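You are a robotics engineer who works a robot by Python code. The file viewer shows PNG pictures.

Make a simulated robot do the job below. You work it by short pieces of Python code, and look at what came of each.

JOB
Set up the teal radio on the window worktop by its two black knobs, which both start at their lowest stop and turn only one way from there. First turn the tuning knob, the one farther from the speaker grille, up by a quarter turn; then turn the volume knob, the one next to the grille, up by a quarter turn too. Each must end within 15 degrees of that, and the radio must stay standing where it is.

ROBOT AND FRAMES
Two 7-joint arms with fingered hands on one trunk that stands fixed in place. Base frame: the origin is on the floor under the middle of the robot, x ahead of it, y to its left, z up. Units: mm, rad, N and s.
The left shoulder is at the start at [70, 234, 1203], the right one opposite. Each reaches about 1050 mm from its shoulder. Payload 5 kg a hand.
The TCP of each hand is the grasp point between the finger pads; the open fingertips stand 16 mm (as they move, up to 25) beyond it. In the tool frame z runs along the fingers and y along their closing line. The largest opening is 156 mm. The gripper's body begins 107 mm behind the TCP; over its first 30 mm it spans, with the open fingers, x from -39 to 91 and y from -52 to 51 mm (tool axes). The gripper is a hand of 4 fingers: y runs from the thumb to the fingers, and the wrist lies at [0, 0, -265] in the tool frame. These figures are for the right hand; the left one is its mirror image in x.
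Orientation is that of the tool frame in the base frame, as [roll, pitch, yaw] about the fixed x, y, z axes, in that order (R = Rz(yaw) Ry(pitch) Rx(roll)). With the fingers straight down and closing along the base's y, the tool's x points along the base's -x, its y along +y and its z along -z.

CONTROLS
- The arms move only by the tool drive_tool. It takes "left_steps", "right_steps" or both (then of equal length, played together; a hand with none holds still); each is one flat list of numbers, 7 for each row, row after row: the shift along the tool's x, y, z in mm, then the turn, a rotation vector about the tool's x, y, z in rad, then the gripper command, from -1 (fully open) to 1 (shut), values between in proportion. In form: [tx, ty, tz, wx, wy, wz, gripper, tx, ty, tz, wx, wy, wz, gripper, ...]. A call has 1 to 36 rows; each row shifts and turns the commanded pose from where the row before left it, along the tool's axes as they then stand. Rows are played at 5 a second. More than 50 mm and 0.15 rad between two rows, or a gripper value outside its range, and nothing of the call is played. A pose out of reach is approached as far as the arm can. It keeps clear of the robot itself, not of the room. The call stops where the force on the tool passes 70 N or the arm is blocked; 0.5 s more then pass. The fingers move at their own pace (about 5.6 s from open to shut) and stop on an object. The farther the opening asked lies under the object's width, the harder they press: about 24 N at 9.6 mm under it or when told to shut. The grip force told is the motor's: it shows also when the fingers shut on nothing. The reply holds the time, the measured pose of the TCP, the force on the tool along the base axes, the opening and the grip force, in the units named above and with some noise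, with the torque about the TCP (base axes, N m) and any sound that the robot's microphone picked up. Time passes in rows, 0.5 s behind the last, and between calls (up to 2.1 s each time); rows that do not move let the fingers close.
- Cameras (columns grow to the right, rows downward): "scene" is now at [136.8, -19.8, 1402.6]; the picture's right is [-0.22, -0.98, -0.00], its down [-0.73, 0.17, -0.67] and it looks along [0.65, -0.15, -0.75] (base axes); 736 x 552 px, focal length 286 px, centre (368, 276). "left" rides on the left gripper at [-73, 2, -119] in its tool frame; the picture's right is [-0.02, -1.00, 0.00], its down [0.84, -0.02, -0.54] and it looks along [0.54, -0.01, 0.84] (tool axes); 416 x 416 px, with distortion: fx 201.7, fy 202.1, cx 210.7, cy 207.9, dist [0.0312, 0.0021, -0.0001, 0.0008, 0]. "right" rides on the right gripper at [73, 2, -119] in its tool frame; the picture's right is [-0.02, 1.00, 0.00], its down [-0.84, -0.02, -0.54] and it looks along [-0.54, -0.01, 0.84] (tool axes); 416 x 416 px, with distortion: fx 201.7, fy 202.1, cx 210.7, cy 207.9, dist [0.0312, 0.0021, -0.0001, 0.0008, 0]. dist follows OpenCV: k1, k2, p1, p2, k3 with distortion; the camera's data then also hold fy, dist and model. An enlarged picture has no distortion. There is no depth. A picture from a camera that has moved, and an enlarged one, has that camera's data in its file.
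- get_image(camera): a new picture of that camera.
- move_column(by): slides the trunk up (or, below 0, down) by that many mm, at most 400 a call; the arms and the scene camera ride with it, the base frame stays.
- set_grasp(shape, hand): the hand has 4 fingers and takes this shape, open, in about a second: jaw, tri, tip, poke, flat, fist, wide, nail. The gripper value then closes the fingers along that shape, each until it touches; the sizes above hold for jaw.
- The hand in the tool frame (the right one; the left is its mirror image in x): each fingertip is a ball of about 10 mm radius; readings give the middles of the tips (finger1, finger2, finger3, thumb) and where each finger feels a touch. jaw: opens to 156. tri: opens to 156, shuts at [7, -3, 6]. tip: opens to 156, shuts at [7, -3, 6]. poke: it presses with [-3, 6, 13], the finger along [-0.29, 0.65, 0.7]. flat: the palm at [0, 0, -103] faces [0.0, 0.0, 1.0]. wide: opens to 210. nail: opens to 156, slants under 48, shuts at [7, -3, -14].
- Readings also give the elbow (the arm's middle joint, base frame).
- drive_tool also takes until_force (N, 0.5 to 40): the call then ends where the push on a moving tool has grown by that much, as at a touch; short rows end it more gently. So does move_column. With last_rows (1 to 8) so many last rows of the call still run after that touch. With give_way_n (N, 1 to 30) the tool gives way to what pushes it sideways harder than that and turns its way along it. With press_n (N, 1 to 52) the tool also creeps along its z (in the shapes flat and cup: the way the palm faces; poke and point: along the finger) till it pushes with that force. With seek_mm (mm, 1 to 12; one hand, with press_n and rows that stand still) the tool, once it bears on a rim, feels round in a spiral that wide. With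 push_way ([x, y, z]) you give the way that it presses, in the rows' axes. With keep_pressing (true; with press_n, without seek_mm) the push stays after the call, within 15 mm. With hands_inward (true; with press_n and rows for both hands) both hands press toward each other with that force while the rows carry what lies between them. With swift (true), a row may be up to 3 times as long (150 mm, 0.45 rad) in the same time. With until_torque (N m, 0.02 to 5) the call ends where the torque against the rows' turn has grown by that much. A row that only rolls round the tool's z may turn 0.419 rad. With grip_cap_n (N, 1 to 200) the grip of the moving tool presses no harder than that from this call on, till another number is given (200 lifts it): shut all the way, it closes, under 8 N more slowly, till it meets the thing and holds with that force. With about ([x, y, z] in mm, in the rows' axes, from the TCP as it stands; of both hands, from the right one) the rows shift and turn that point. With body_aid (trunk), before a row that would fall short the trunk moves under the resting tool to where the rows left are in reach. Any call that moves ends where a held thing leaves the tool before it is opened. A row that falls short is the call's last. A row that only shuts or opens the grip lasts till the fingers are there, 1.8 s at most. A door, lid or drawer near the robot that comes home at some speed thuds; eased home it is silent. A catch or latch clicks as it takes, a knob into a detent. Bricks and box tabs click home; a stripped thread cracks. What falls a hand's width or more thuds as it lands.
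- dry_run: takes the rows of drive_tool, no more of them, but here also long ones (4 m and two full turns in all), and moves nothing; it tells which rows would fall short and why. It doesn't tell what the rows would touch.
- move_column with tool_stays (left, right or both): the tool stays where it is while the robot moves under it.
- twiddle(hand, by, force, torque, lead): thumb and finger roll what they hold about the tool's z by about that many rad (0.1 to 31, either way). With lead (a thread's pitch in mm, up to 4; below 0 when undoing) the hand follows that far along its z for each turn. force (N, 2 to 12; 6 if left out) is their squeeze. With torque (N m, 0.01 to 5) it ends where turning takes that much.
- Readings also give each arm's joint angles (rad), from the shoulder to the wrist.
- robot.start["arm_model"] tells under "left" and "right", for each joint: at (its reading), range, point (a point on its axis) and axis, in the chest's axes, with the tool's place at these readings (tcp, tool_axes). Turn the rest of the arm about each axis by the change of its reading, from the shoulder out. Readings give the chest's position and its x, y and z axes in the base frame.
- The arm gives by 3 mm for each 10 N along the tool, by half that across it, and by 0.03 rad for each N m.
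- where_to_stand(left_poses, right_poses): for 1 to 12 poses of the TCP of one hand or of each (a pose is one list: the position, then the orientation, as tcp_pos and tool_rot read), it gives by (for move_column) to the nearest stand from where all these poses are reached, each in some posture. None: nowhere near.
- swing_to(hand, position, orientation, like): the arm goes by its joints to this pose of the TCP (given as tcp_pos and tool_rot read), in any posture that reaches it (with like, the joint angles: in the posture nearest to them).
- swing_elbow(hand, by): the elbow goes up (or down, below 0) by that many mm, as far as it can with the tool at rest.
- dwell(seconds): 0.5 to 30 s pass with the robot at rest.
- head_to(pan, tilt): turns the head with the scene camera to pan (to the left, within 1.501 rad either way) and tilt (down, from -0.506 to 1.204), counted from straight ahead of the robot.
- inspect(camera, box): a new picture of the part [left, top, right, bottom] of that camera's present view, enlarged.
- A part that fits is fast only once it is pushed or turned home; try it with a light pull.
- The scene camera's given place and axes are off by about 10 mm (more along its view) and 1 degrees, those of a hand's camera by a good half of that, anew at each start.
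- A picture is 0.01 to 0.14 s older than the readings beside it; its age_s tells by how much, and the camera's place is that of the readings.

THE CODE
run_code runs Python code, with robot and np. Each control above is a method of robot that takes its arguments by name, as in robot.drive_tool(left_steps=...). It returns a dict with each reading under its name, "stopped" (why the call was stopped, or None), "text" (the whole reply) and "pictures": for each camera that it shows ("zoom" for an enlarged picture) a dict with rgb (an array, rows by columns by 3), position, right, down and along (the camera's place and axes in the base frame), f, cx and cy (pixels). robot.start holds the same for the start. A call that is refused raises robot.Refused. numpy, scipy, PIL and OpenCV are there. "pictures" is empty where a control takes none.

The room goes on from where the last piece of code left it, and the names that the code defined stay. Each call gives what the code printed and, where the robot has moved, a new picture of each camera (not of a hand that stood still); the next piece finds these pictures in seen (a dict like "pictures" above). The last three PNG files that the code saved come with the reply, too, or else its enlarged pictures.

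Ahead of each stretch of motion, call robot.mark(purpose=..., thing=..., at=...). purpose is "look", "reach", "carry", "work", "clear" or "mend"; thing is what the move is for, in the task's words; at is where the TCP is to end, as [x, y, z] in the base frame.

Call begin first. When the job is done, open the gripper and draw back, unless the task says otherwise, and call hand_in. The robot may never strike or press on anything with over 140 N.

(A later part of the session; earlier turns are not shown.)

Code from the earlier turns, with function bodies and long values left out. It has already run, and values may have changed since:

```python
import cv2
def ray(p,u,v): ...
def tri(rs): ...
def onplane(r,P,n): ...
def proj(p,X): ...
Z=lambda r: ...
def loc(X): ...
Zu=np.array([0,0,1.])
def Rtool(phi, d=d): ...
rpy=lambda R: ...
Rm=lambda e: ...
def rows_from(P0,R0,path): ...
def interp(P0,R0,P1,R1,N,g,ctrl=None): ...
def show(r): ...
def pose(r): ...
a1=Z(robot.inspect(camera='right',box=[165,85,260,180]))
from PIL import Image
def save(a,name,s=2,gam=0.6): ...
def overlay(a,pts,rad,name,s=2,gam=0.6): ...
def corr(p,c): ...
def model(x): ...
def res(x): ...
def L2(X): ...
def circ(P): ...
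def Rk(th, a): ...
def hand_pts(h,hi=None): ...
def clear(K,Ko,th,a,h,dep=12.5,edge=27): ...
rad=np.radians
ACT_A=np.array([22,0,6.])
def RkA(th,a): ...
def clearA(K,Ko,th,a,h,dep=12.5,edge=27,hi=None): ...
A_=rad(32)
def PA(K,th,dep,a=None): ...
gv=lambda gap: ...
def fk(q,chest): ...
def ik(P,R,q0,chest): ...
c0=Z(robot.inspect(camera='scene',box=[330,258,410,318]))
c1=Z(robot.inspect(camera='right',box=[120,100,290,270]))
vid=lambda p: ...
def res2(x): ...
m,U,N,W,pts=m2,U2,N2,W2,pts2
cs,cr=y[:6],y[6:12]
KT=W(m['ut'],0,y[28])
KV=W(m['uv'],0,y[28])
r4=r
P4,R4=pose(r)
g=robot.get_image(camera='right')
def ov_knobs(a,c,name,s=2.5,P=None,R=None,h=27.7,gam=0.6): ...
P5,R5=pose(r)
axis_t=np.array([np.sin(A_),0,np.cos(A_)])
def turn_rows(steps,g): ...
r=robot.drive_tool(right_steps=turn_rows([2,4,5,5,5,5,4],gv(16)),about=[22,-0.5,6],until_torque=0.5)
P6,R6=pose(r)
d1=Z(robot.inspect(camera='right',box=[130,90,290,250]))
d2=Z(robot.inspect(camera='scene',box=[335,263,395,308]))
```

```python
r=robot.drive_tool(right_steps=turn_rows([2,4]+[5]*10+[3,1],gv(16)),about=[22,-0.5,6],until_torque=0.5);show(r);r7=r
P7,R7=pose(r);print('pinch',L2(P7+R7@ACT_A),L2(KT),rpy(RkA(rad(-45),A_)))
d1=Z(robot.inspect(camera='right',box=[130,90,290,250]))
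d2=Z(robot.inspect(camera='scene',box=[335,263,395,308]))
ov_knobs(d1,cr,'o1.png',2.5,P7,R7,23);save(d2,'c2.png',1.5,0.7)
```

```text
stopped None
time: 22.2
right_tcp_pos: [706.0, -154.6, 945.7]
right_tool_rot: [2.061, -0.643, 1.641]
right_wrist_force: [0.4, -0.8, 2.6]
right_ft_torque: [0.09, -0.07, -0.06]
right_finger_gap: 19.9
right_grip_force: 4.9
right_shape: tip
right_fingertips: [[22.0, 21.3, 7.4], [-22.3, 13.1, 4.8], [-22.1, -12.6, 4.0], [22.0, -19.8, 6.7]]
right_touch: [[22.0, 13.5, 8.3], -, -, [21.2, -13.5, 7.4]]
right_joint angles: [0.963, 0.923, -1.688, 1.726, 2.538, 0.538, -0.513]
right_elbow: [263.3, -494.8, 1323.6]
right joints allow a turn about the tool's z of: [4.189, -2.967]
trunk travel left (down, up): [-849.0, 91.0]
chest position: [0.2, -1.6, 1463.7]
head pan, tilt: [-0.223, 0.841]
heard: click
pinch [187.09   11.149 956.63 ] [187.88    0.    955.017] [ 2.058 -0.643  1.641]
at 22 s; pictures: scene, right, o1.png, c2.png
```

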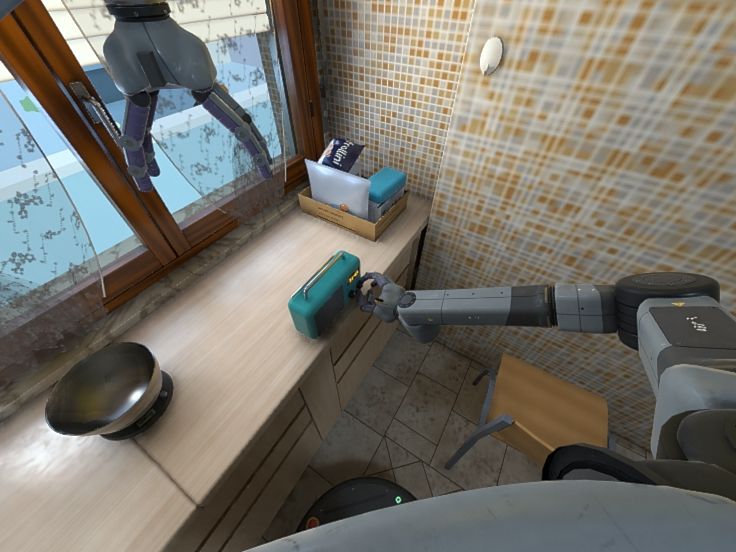

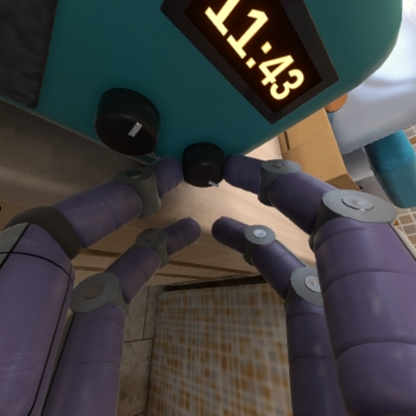

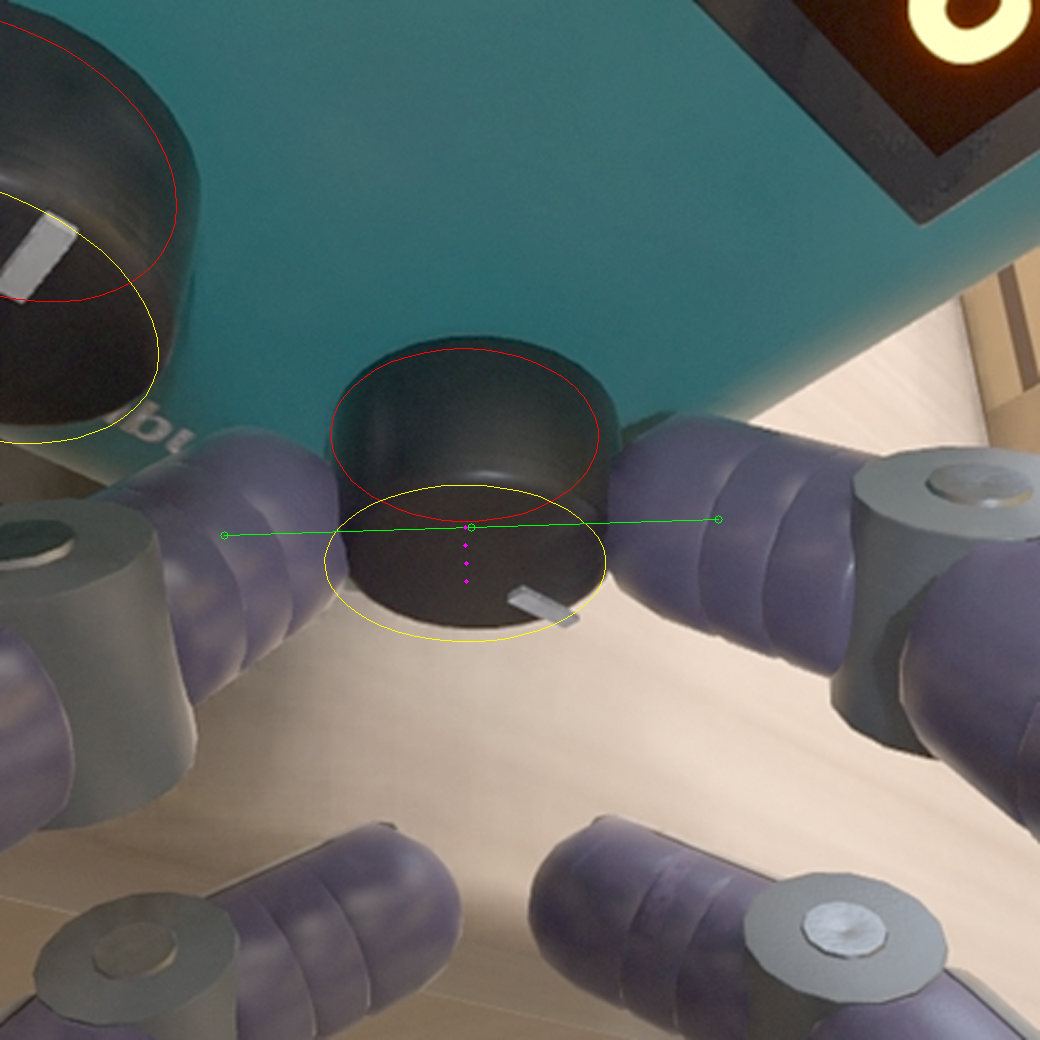

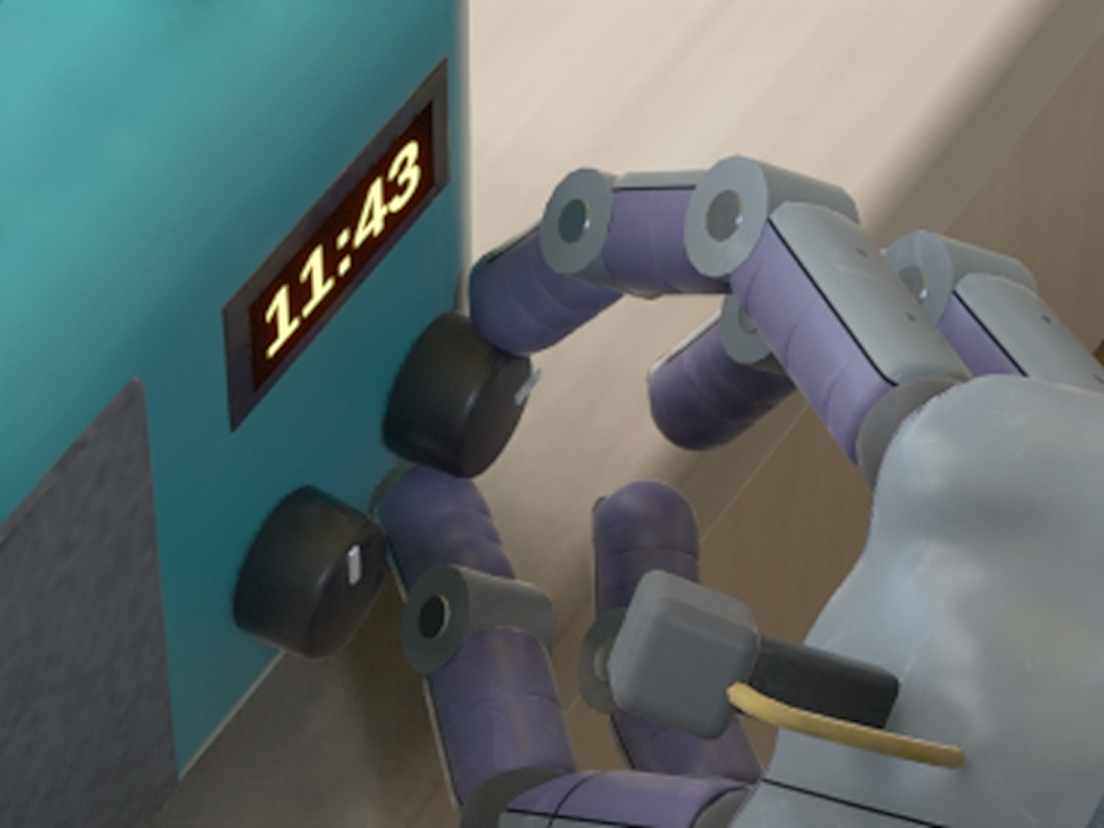

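```python
def mark_angle(pic,c,inner,outer,s):
    q=corr(pic,c);A,B=[L2(onplane(ray(q,a/s,b/s),W(0,m['L'],0),N)) for a,b in (inner,outer)]
    return np.degrees(np.arctan2(B[0]-A[0],B[2]-A[2]))
print('tuning',mark_angle(d1,cr,(515,595),(573,622),2.5),'volume',mark_angle(d1,cr,(8,295),(62,224),2.5))
Pout=P7+N*25
robot.mark(purpose='clear',thing='tuning knob',at=[float(a) for a in Pout])
go=gv(36)
r=robot.drive_tool(right_steps=rows_from(P7,R7,[(P7,R7,go),(P7,R7,go)]+interp(P7,R7,Pout,R7,4,go)));show(r)
P8,R8=pose(r)
robot.mark(purpose='reach',thing='volume knob',at=[float(a) for a in PA(KV,48,12)[0]])
if r['stopped'] is None:
    C0=P8+R8@ACT_A;C1=KV+N*33;pth=[]
    for i in range(1,19):
        t=i/18;s=t*t*(3-2*t);Rr=RkA(rad(-45+93*s),A_);C=C0+(C1-C0)*s+N*8*np.sin(np.pi*s)
        pth.append((C-Rr@ACT_A,Rr,go))
    r=robot.drive_tool(right_steps=rows_from(P8,R8,pth));show(r)
    P9,R9=pose(r);print('pinch',L2(P9+R9@ACT_A),L2(KV),rpy(RkA(rad(48),A_)))
    d1=Z(robot.inspect(camera='right',box=[130,90,290,250]))
    d2=Z(robot.inspect(camera='scene',box=[335,263,395,308]))
    ov_knobs(d1,cr,'o1.png',2.5,P9,R9);ov_knobs(d2,cs,'o2.png',1.5,P9,R9,gam=0.7)
```

```text
tuning 88.37229693474926 volume -0.8780162130288449
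stopped None
time: 24.6
right_tcp_pos: [688.2, -171.7, 944.2]
right_tool_rot: [2.063, -0.643, 1.641]
right_wrist_force: [0.5, 0.1, 0.7]
right_ft_torque: [0.01, -0.02, 0.01]
right_finger_gap: 35.2
right_grip_force: 0.1
right_shape: tip
right_fingertips: [[22.7, 27.3, 6.0], [-21.9, 26.1, 5.3], [-22.1, -25.8, 6.3], [22.4, -28.7, 7.3]]
right_joint angles: [0.937, 0.981, -1.684, 1.775, 2.494, 0.538, -0.489]
right_elbow: [247.2, -507.0, 1329.0]
right joints allow a turn about the tool's z of: [4.189, -2.967]
trunk travel left (down, up): [-849.0, 91.0]
chest position: [0.5, -1.7, 1463.7]
head pan, tilt: [-0.223, 0.841]
stopped None
time: 28.5
right_tcp_pos: [658.2, -138.2, 967.0]
right_tool_rot: [1.035, 0.679, 1.612]
right_wrist_force: [0.4, -0.8, 0.0]
right_ft_torque: [0.01, 0.0, -0.01]
right_finger_gap: 35.2
right_grip_force: 0.1
right_shape: tip
right_fingertips: [[21.7, 26.7, 6.3], [-21.9, 26.1, 5.3], [-22.1, -25.8, 6.3], [22.4, -28.7, 7.3]]
right_joint angles: [0.73, 0.588, -1.895, 1.264, 1.553, 1.435, -1.206]
right_elbow: [271.2, -403.2, 1223.9]
right joints allow a turn about the tool's z of: [4.189, -1.745]
trunk travel left (down, up): [-849.0, 91.0]
chest position: [-0.3, 0.1, 1463.6]
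head pan, tilt: [-0.223, 0.841]
pinch [142.086  32.914 955.567] [141.098  -0.    955.017] [1.039 0.682 1.614]
at 29 s; pictures: scene, right, o1.png, o2.png
```

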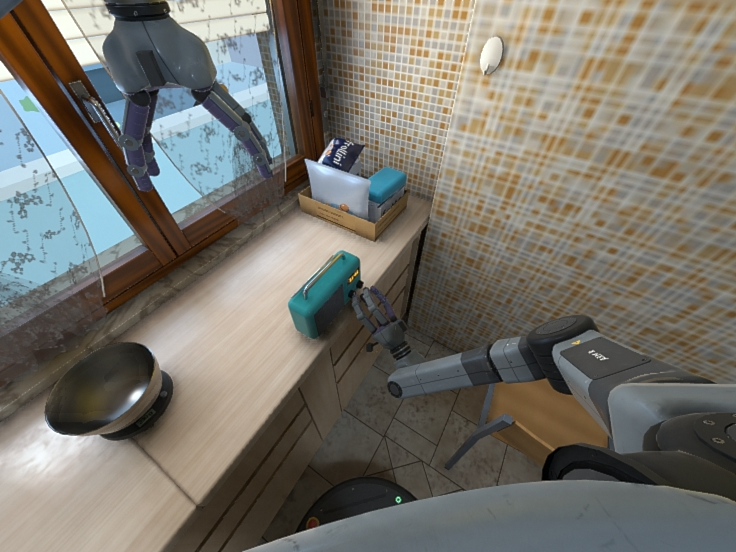

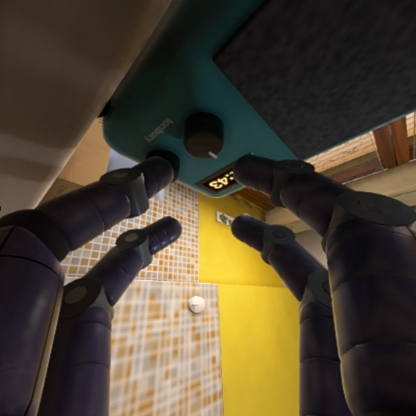

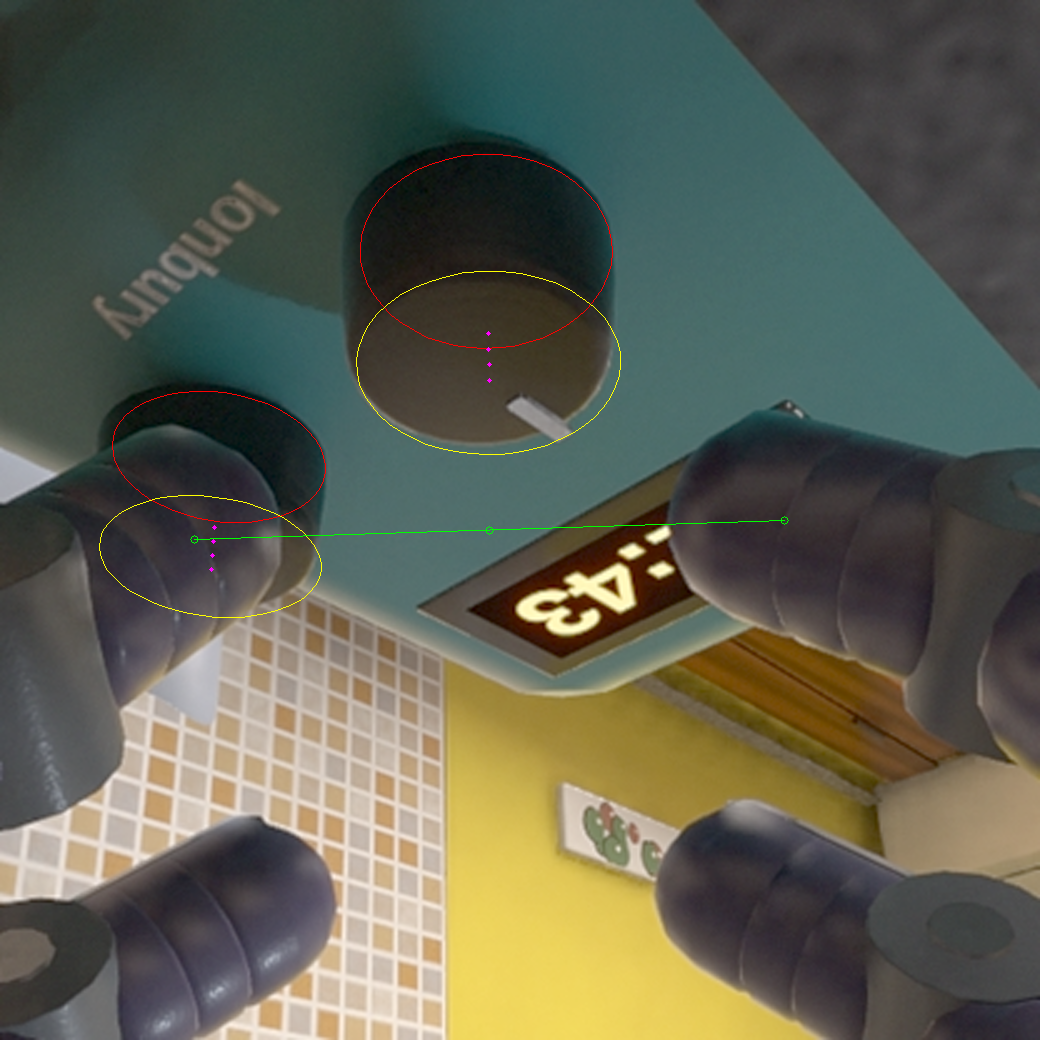

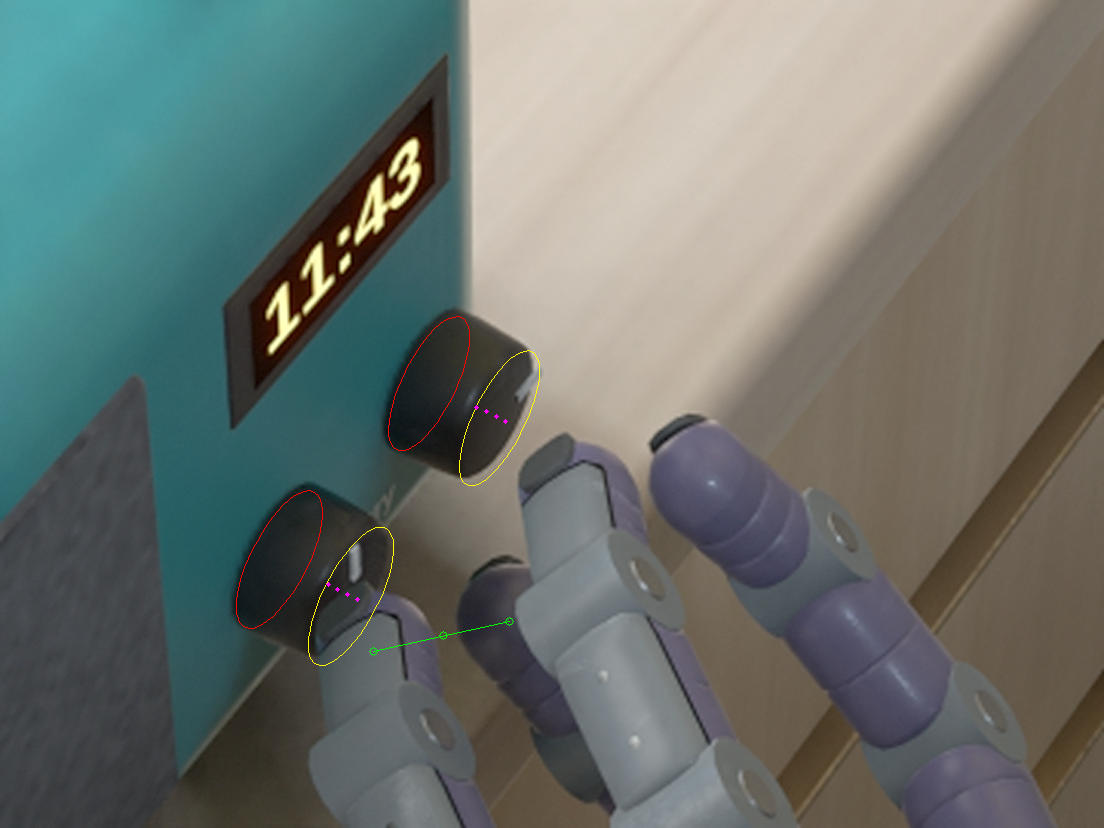

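```python
Pg=P9-N*22.3-U*0.6-Zu*0.2
r=robot.drive_tool(right_steps=rows_from(P9,R9,interp(P9,R9,Pg,R9,8,go)),until_force=4);show(r)
if r['stopped'] is None:
    r=robot.drive_tool(right_steps=[0,0,0,0,0,0,gv(16)]*3,grip_cap_n=12);show(r)
P10,R10=pose(r);print('pinch',L2(P10+R10@ACT_A),L2(KV))
d1=Z(robot.inspect(camera='right',box=[130,90,290,250]))
d2=Z(robot.inspect(camera='scene',box=[335,263,395,308]))
ov_knobs(d1,cr,'o1.png',2.5,P10,R10,21);save(d2,'c2.png',1.5,0.7)
```

```text
stopped None
time: 30.4
right_tcp_pos: [673.8, -122.9, 965.9]
right_tool_rot: [1.035, 0.677, 1.612]
right_wrist_force: [-1.6, -1.5, 1.2]
right_ft_torque: [-0.05, 0.06, -0.06]
right_finger_gap: 35.2
right_grip_force: 0.0
right_shape: tip
right_fingertips: [[21.7, 26.7, 6.3], [-21.9, 26.1, 5.3], [-22.1, -25.8, 6.3], [22.4, -28.7, 7.3]]
right_touch: [-, -, -, [28.1, -30.7, 16.5]]
right_joint angles: [0.73, 0.541, -1.874, 1.216, 1.56, 1.408, -1.201]
right_elbow: [276.4, -388.6, 1221.0]
right joints allow a turn about the tool's z of: [4.189, -1.745]
trunk travel left (down, up): [-849.0, 91.0]
chest position: [-0.2, 0.2, 1463.6]
head pan, tilt: [-0.223, 0.841]
stopped None
time: 31.9
right_tcp_pos: [673.9, -122.4, 965.9]
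right_tool_rot: [1.035, 0.677, 1.612]
right_wrist_force: [-1.2, -0.5, 0.0]
right_mean force: [-0.61, -0.77, 0.41]
right_ft_torque: [0.0, -0.04, 0.0]
right_finger_gap: 22.0
right_grip_force: 5.1
right_shape: tip
right_fingertips: [[22.3, 20.8, 6.4], [-22.3, 13.4, 3.3], [-22.6, -13.1, 3.2], [21.6, -19.7, 5.8]]
right_touch: [[22.6, 13.4, 7.5], -, -, [23.3, -12.9, 7.3]]
right_joint angles: [0.73, 0.541, -1.874, 1.216, 1.562, 1.408, -1.201]
right_elbow: [276.4, -388.6, 1221.0]
right joints allow a turn about the tool's z of: [4.189, -1.745]
trunk travel left (down, up): [-849.0, 91.0]
chest position: [-0.2, -0.0, 1463.6]
head pan, tilt: [-0.223, 0.841]
pinch [142.194  10.625 954.506] [141.098  -0.    955.017]
at 32 s; pictures: scene, right, o1.png, c2.png
```

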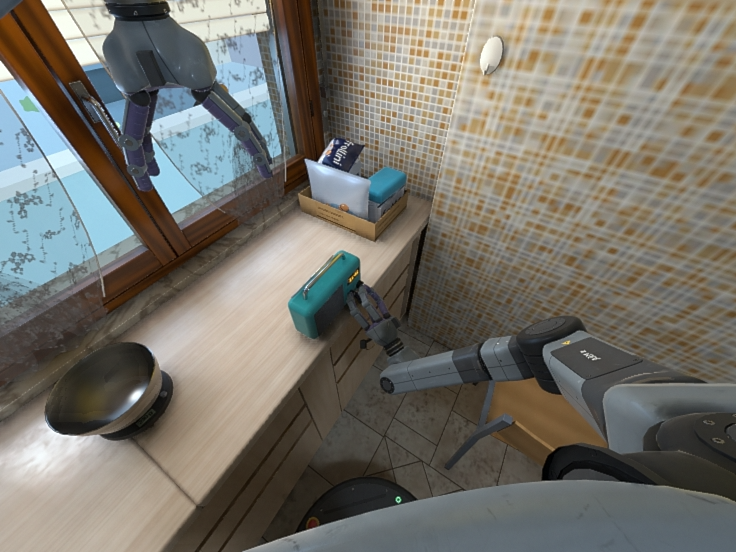

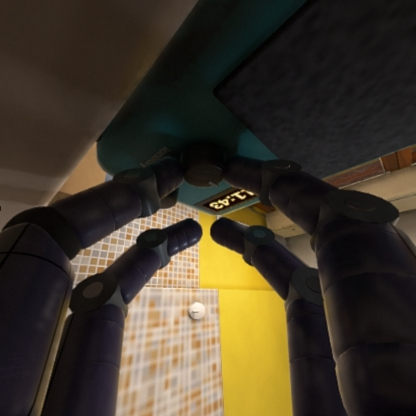

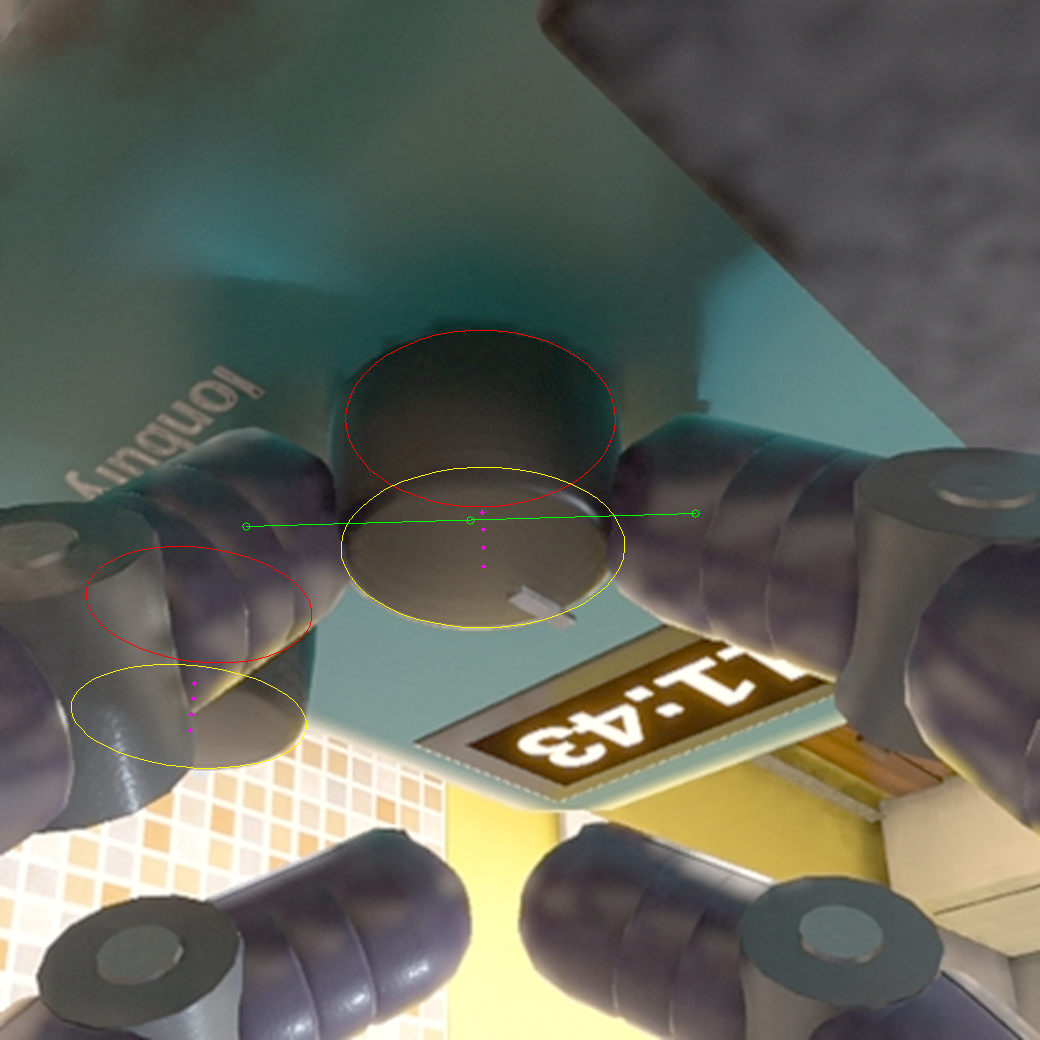

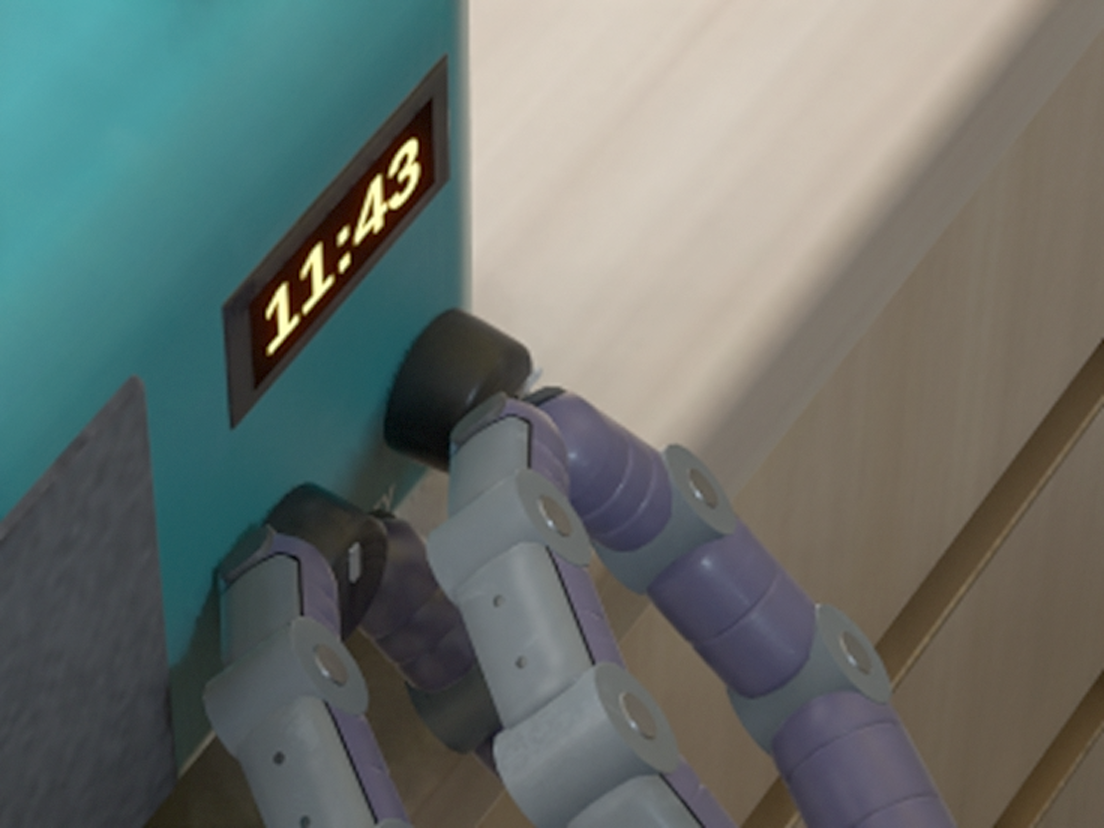

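```python
robot.mark(purpose='work',thing='volume knob',at=[float(a) for a in PA(KV,-42,11)[0]])
st=[2,4]+[5]*16+[3,1];print(sum(st))
r=robot.drive_tool(right_steps=turn_rows(st,gv(16)),about=[22,0.4,6],until_torque=0.5);show(r)
P11,R11=pose(r);print('pinch',L2(P11+R11@ACT_A),L2(KV),rpy(RkA(rad(-42),A_)))
d1=Z(robot.inspect(camera='right',box=[130,90,290,250]))
d2=Z(robot.inspect(camera='scene',box=[335,263,395,308]))
save(d1,'c1.png',2.5);save(d2,'c2.png',1.5,0.7)
```

```text
90
stopped None
time: 36.3
right_tcp_pos: [675.0, -123.7, 945.3]
right_tool_rot: [2.017, -0.602, 1.663]
right_wrist_force: [-0.4, -0.4, 1.5]
right_ft_torque: [-0.04, 0.04, -0.03]
right_finger_gap: 20.5
right_grip_force: 4.6
right_shape: tip
right_fingertips: [[22.3, 20.6, 6.2], [-21.8, 14.8, 3.8], [-22.4, -14.4, 3.4], [21.9, -21.6, 6.4]]
right_touch: [[22.1, 13.3, 6.9], -, -, [22.8, -13.4, 6.5]]
right_joint angles: [0.876, 0.913, -1.639, 1.808, 2.527, 0.649, -0.62]
right_elbow: [253.2, -490.8, 1306.0]
right joints allow a turn about the tool's z of: [4.363, -2.967]
trunk travel left (down, up): [-849.0, 91.0]
chest position: [-0.6, 0.5, 1463.6]
head pan, tilt: [-0.223, 0.841]
heard: click
pinch [142.805  10.795 955.624] [141.098  -0.    955.017] [ 2.016 -0.603  1.666]
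at 36 s; pictures: scene, right, c1.png, c2.png
```

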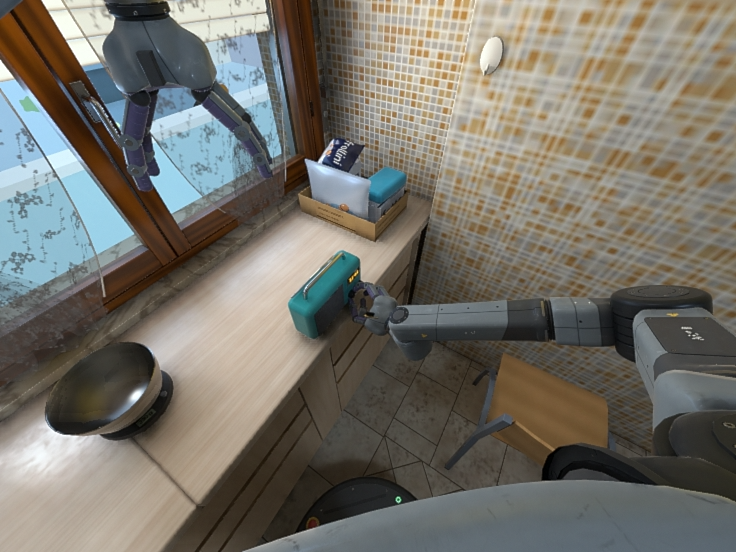

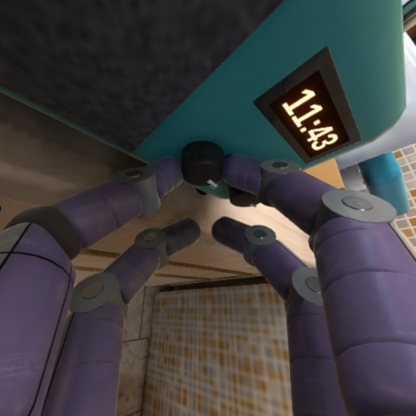

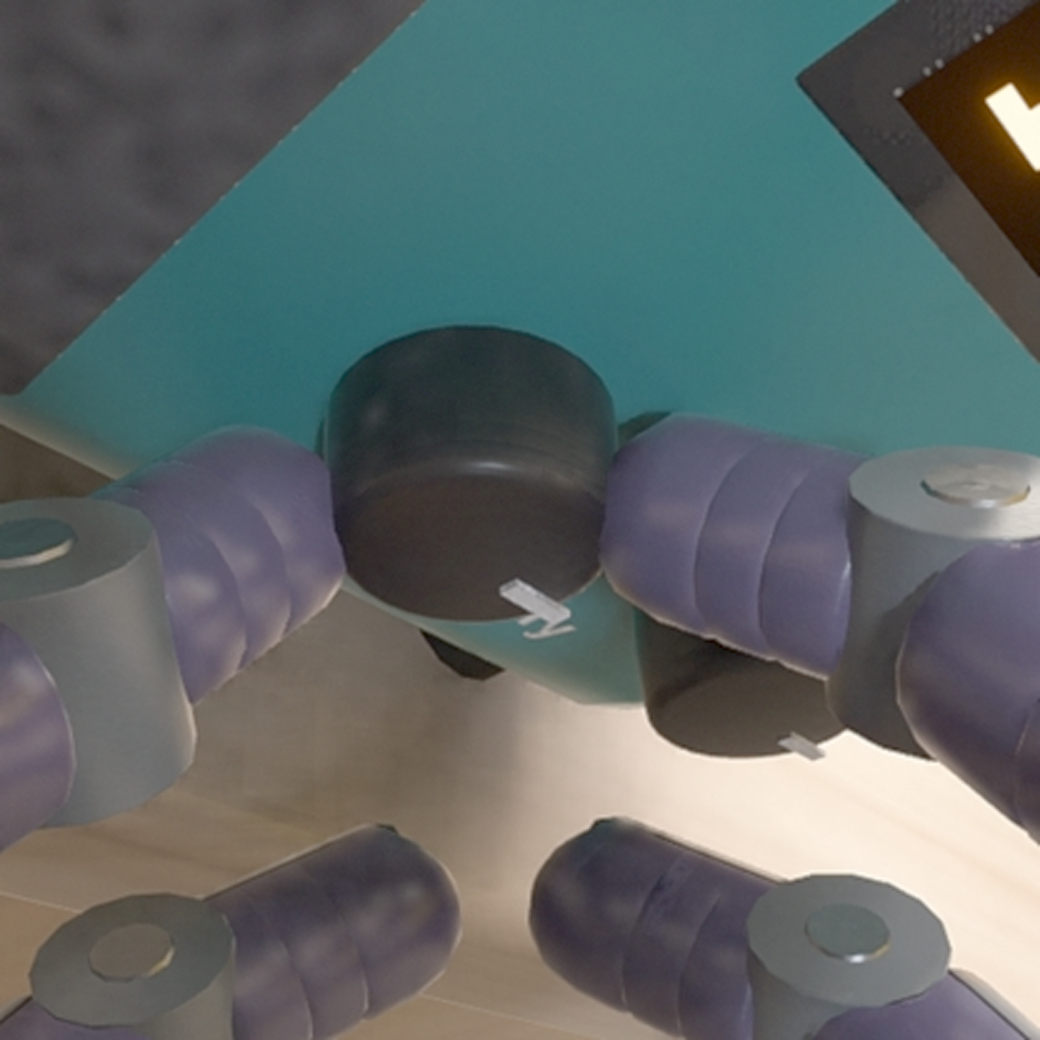

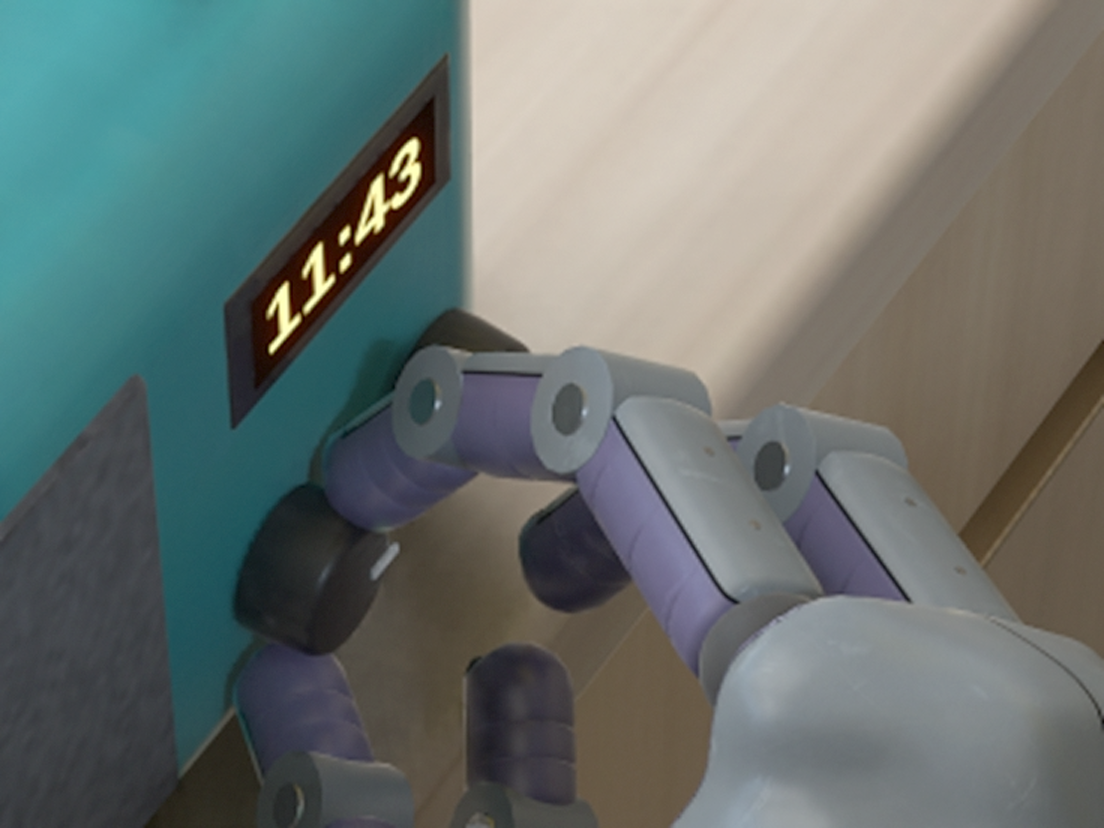

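```python
Pout=P11+N*140
robot.mark(purpose='clear',thing='volume knob',at=[float(a) for a in Pout])
pth=[(P11,R11,go),(P11,R11,go)]+[(p,R,go if (p-P11)@N<40 else gv(85)) for p,R,_ in interp(P11,R11,Pout,R11,12,go)]
r=robot.drive_tool(right_steps=rows_from(P11,R11,pth));show(r)
g=robot.get_image(camera='right')['pictures']['right']
cc=proj(corr(g,cr),(KT+KV)/2+N*12);print(cc)
e1=Z(robot.inspect(camera='right',box=[int(cc[0]-45),max(0,int(cc[1]-45)),int(cc[0]+45),max(0,int(cc[1]-45))+90]))
e2=Z(robot.inspect(camera='scene',box=[330,258,410,318]))
save(e1,'c1.png',2.5);save(e2,'c2.png',1.5,0.7)
```

```text
stopped None
time: 40.2
right_tcp_pos: [577.1, -223.4, 944.7]
right_tool_rot: [2.019, -0.603, 1.662]
right_wrist_force: [-0.2, 0.4, -0.1]
right_ft_torque: [0.0, -0.02, 0.03]
right_finger_gap: 84.9
right_grip_force: 0.1
right_shape: tip
right_fingertips: [[22.3, 51.2, 7.0], [-21.5, 52.0, 5.7], [-21.7, -51.2, 7.0], [21.6, -51.8, 6.8]]
right_joint angles: [0.757, 1.225, -1.686, 2.032, 2.215, 0.668, -0.394]
right_elbow: [171.5, -550.3, 1354.7]
right joints allow a turn about the tool's z of: [3.491, -2.793]
trunk travel left (down, up): [-849.0, 91.0]
chest position: [-0.3, -0.0, 1463.5]
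head pan, tilt: [-0.223, 0.841]
[219.321  59.067]
at 40 s; pictures: scene, right, c1.png, c2.png
```

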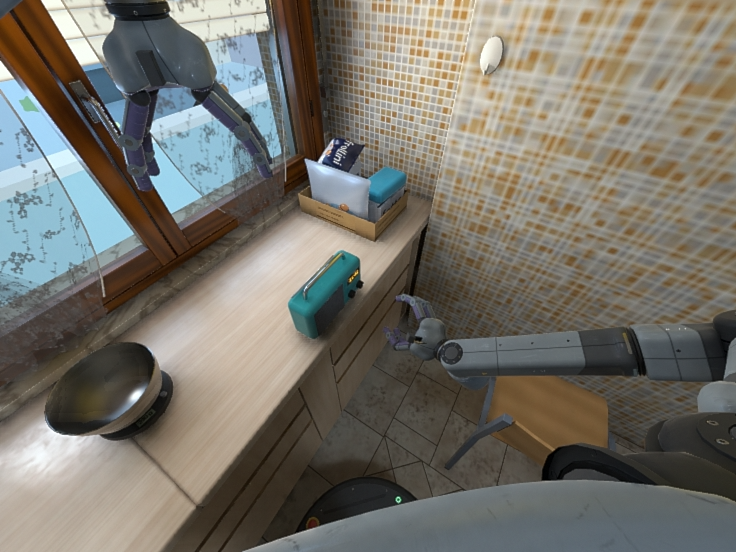

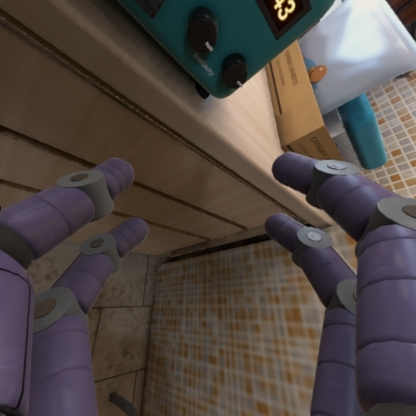

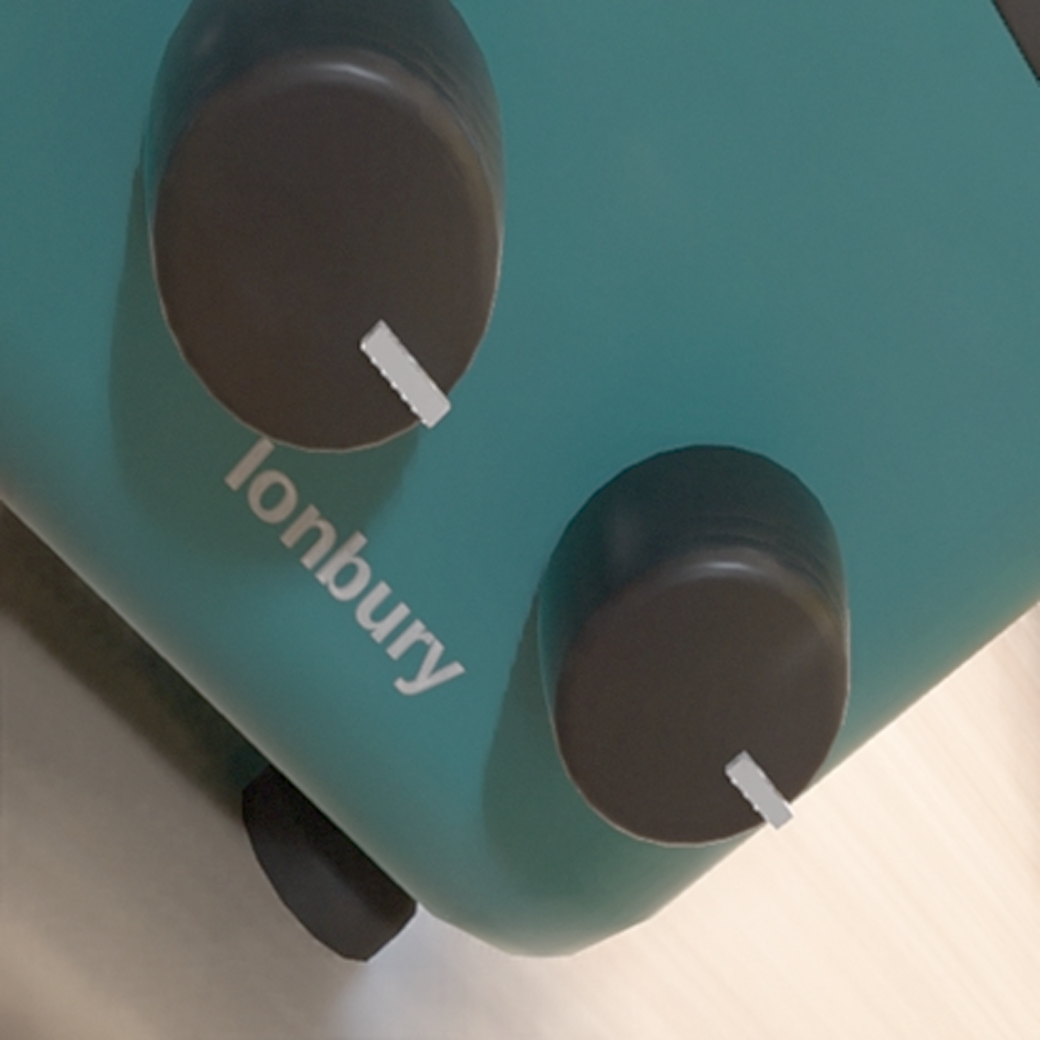

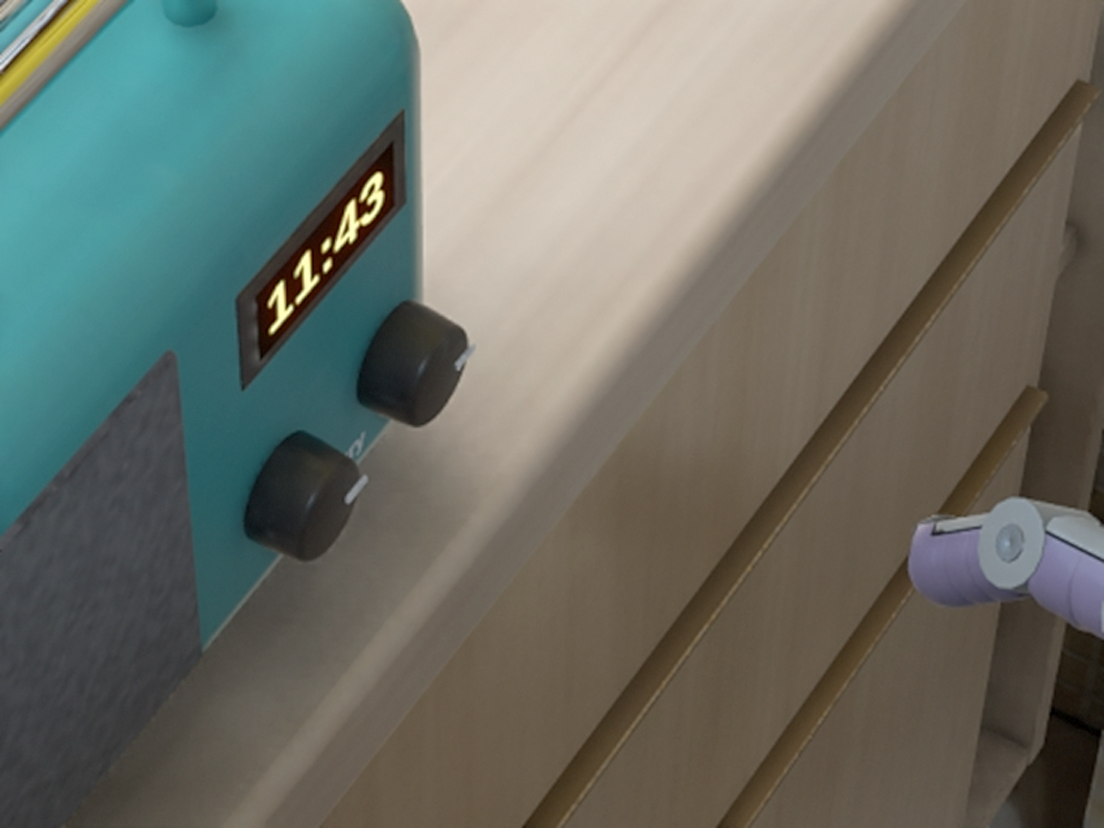

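```python
print('start: volume',mark_angle(a1,cr,(597,322),(648,377),2),'tuning',mark_angle(a1,cr,(290,651),(340,696),2))
print('end: volume',mark_angle(e1,cr,(371,336),(441,417),2.5),'tuning',mark_angle(e1,cr,(735,763),(785,821),2.5))
print('display corner',L2(onplane(ray(corr(c0,cs),409/1.5,205/1.5),[0,0,m['db']],Zu)),L2(onplane(ray(corr(e2,cs),405/1.5,204/1.5),[0,0,m['db']],Zu)))
```

```text
start: volume 0.35273313639327636 tuning 0.7268084846368087
end: volume 89.28668457647802 tuning 89.40524757146588
display corner [196.559   0.141 998.733] [197.172  -1.305 998.733]
at 40 s; pictures: none, as the robot has not moved
```

Request:
hand_in()

```text
Handed in.
```

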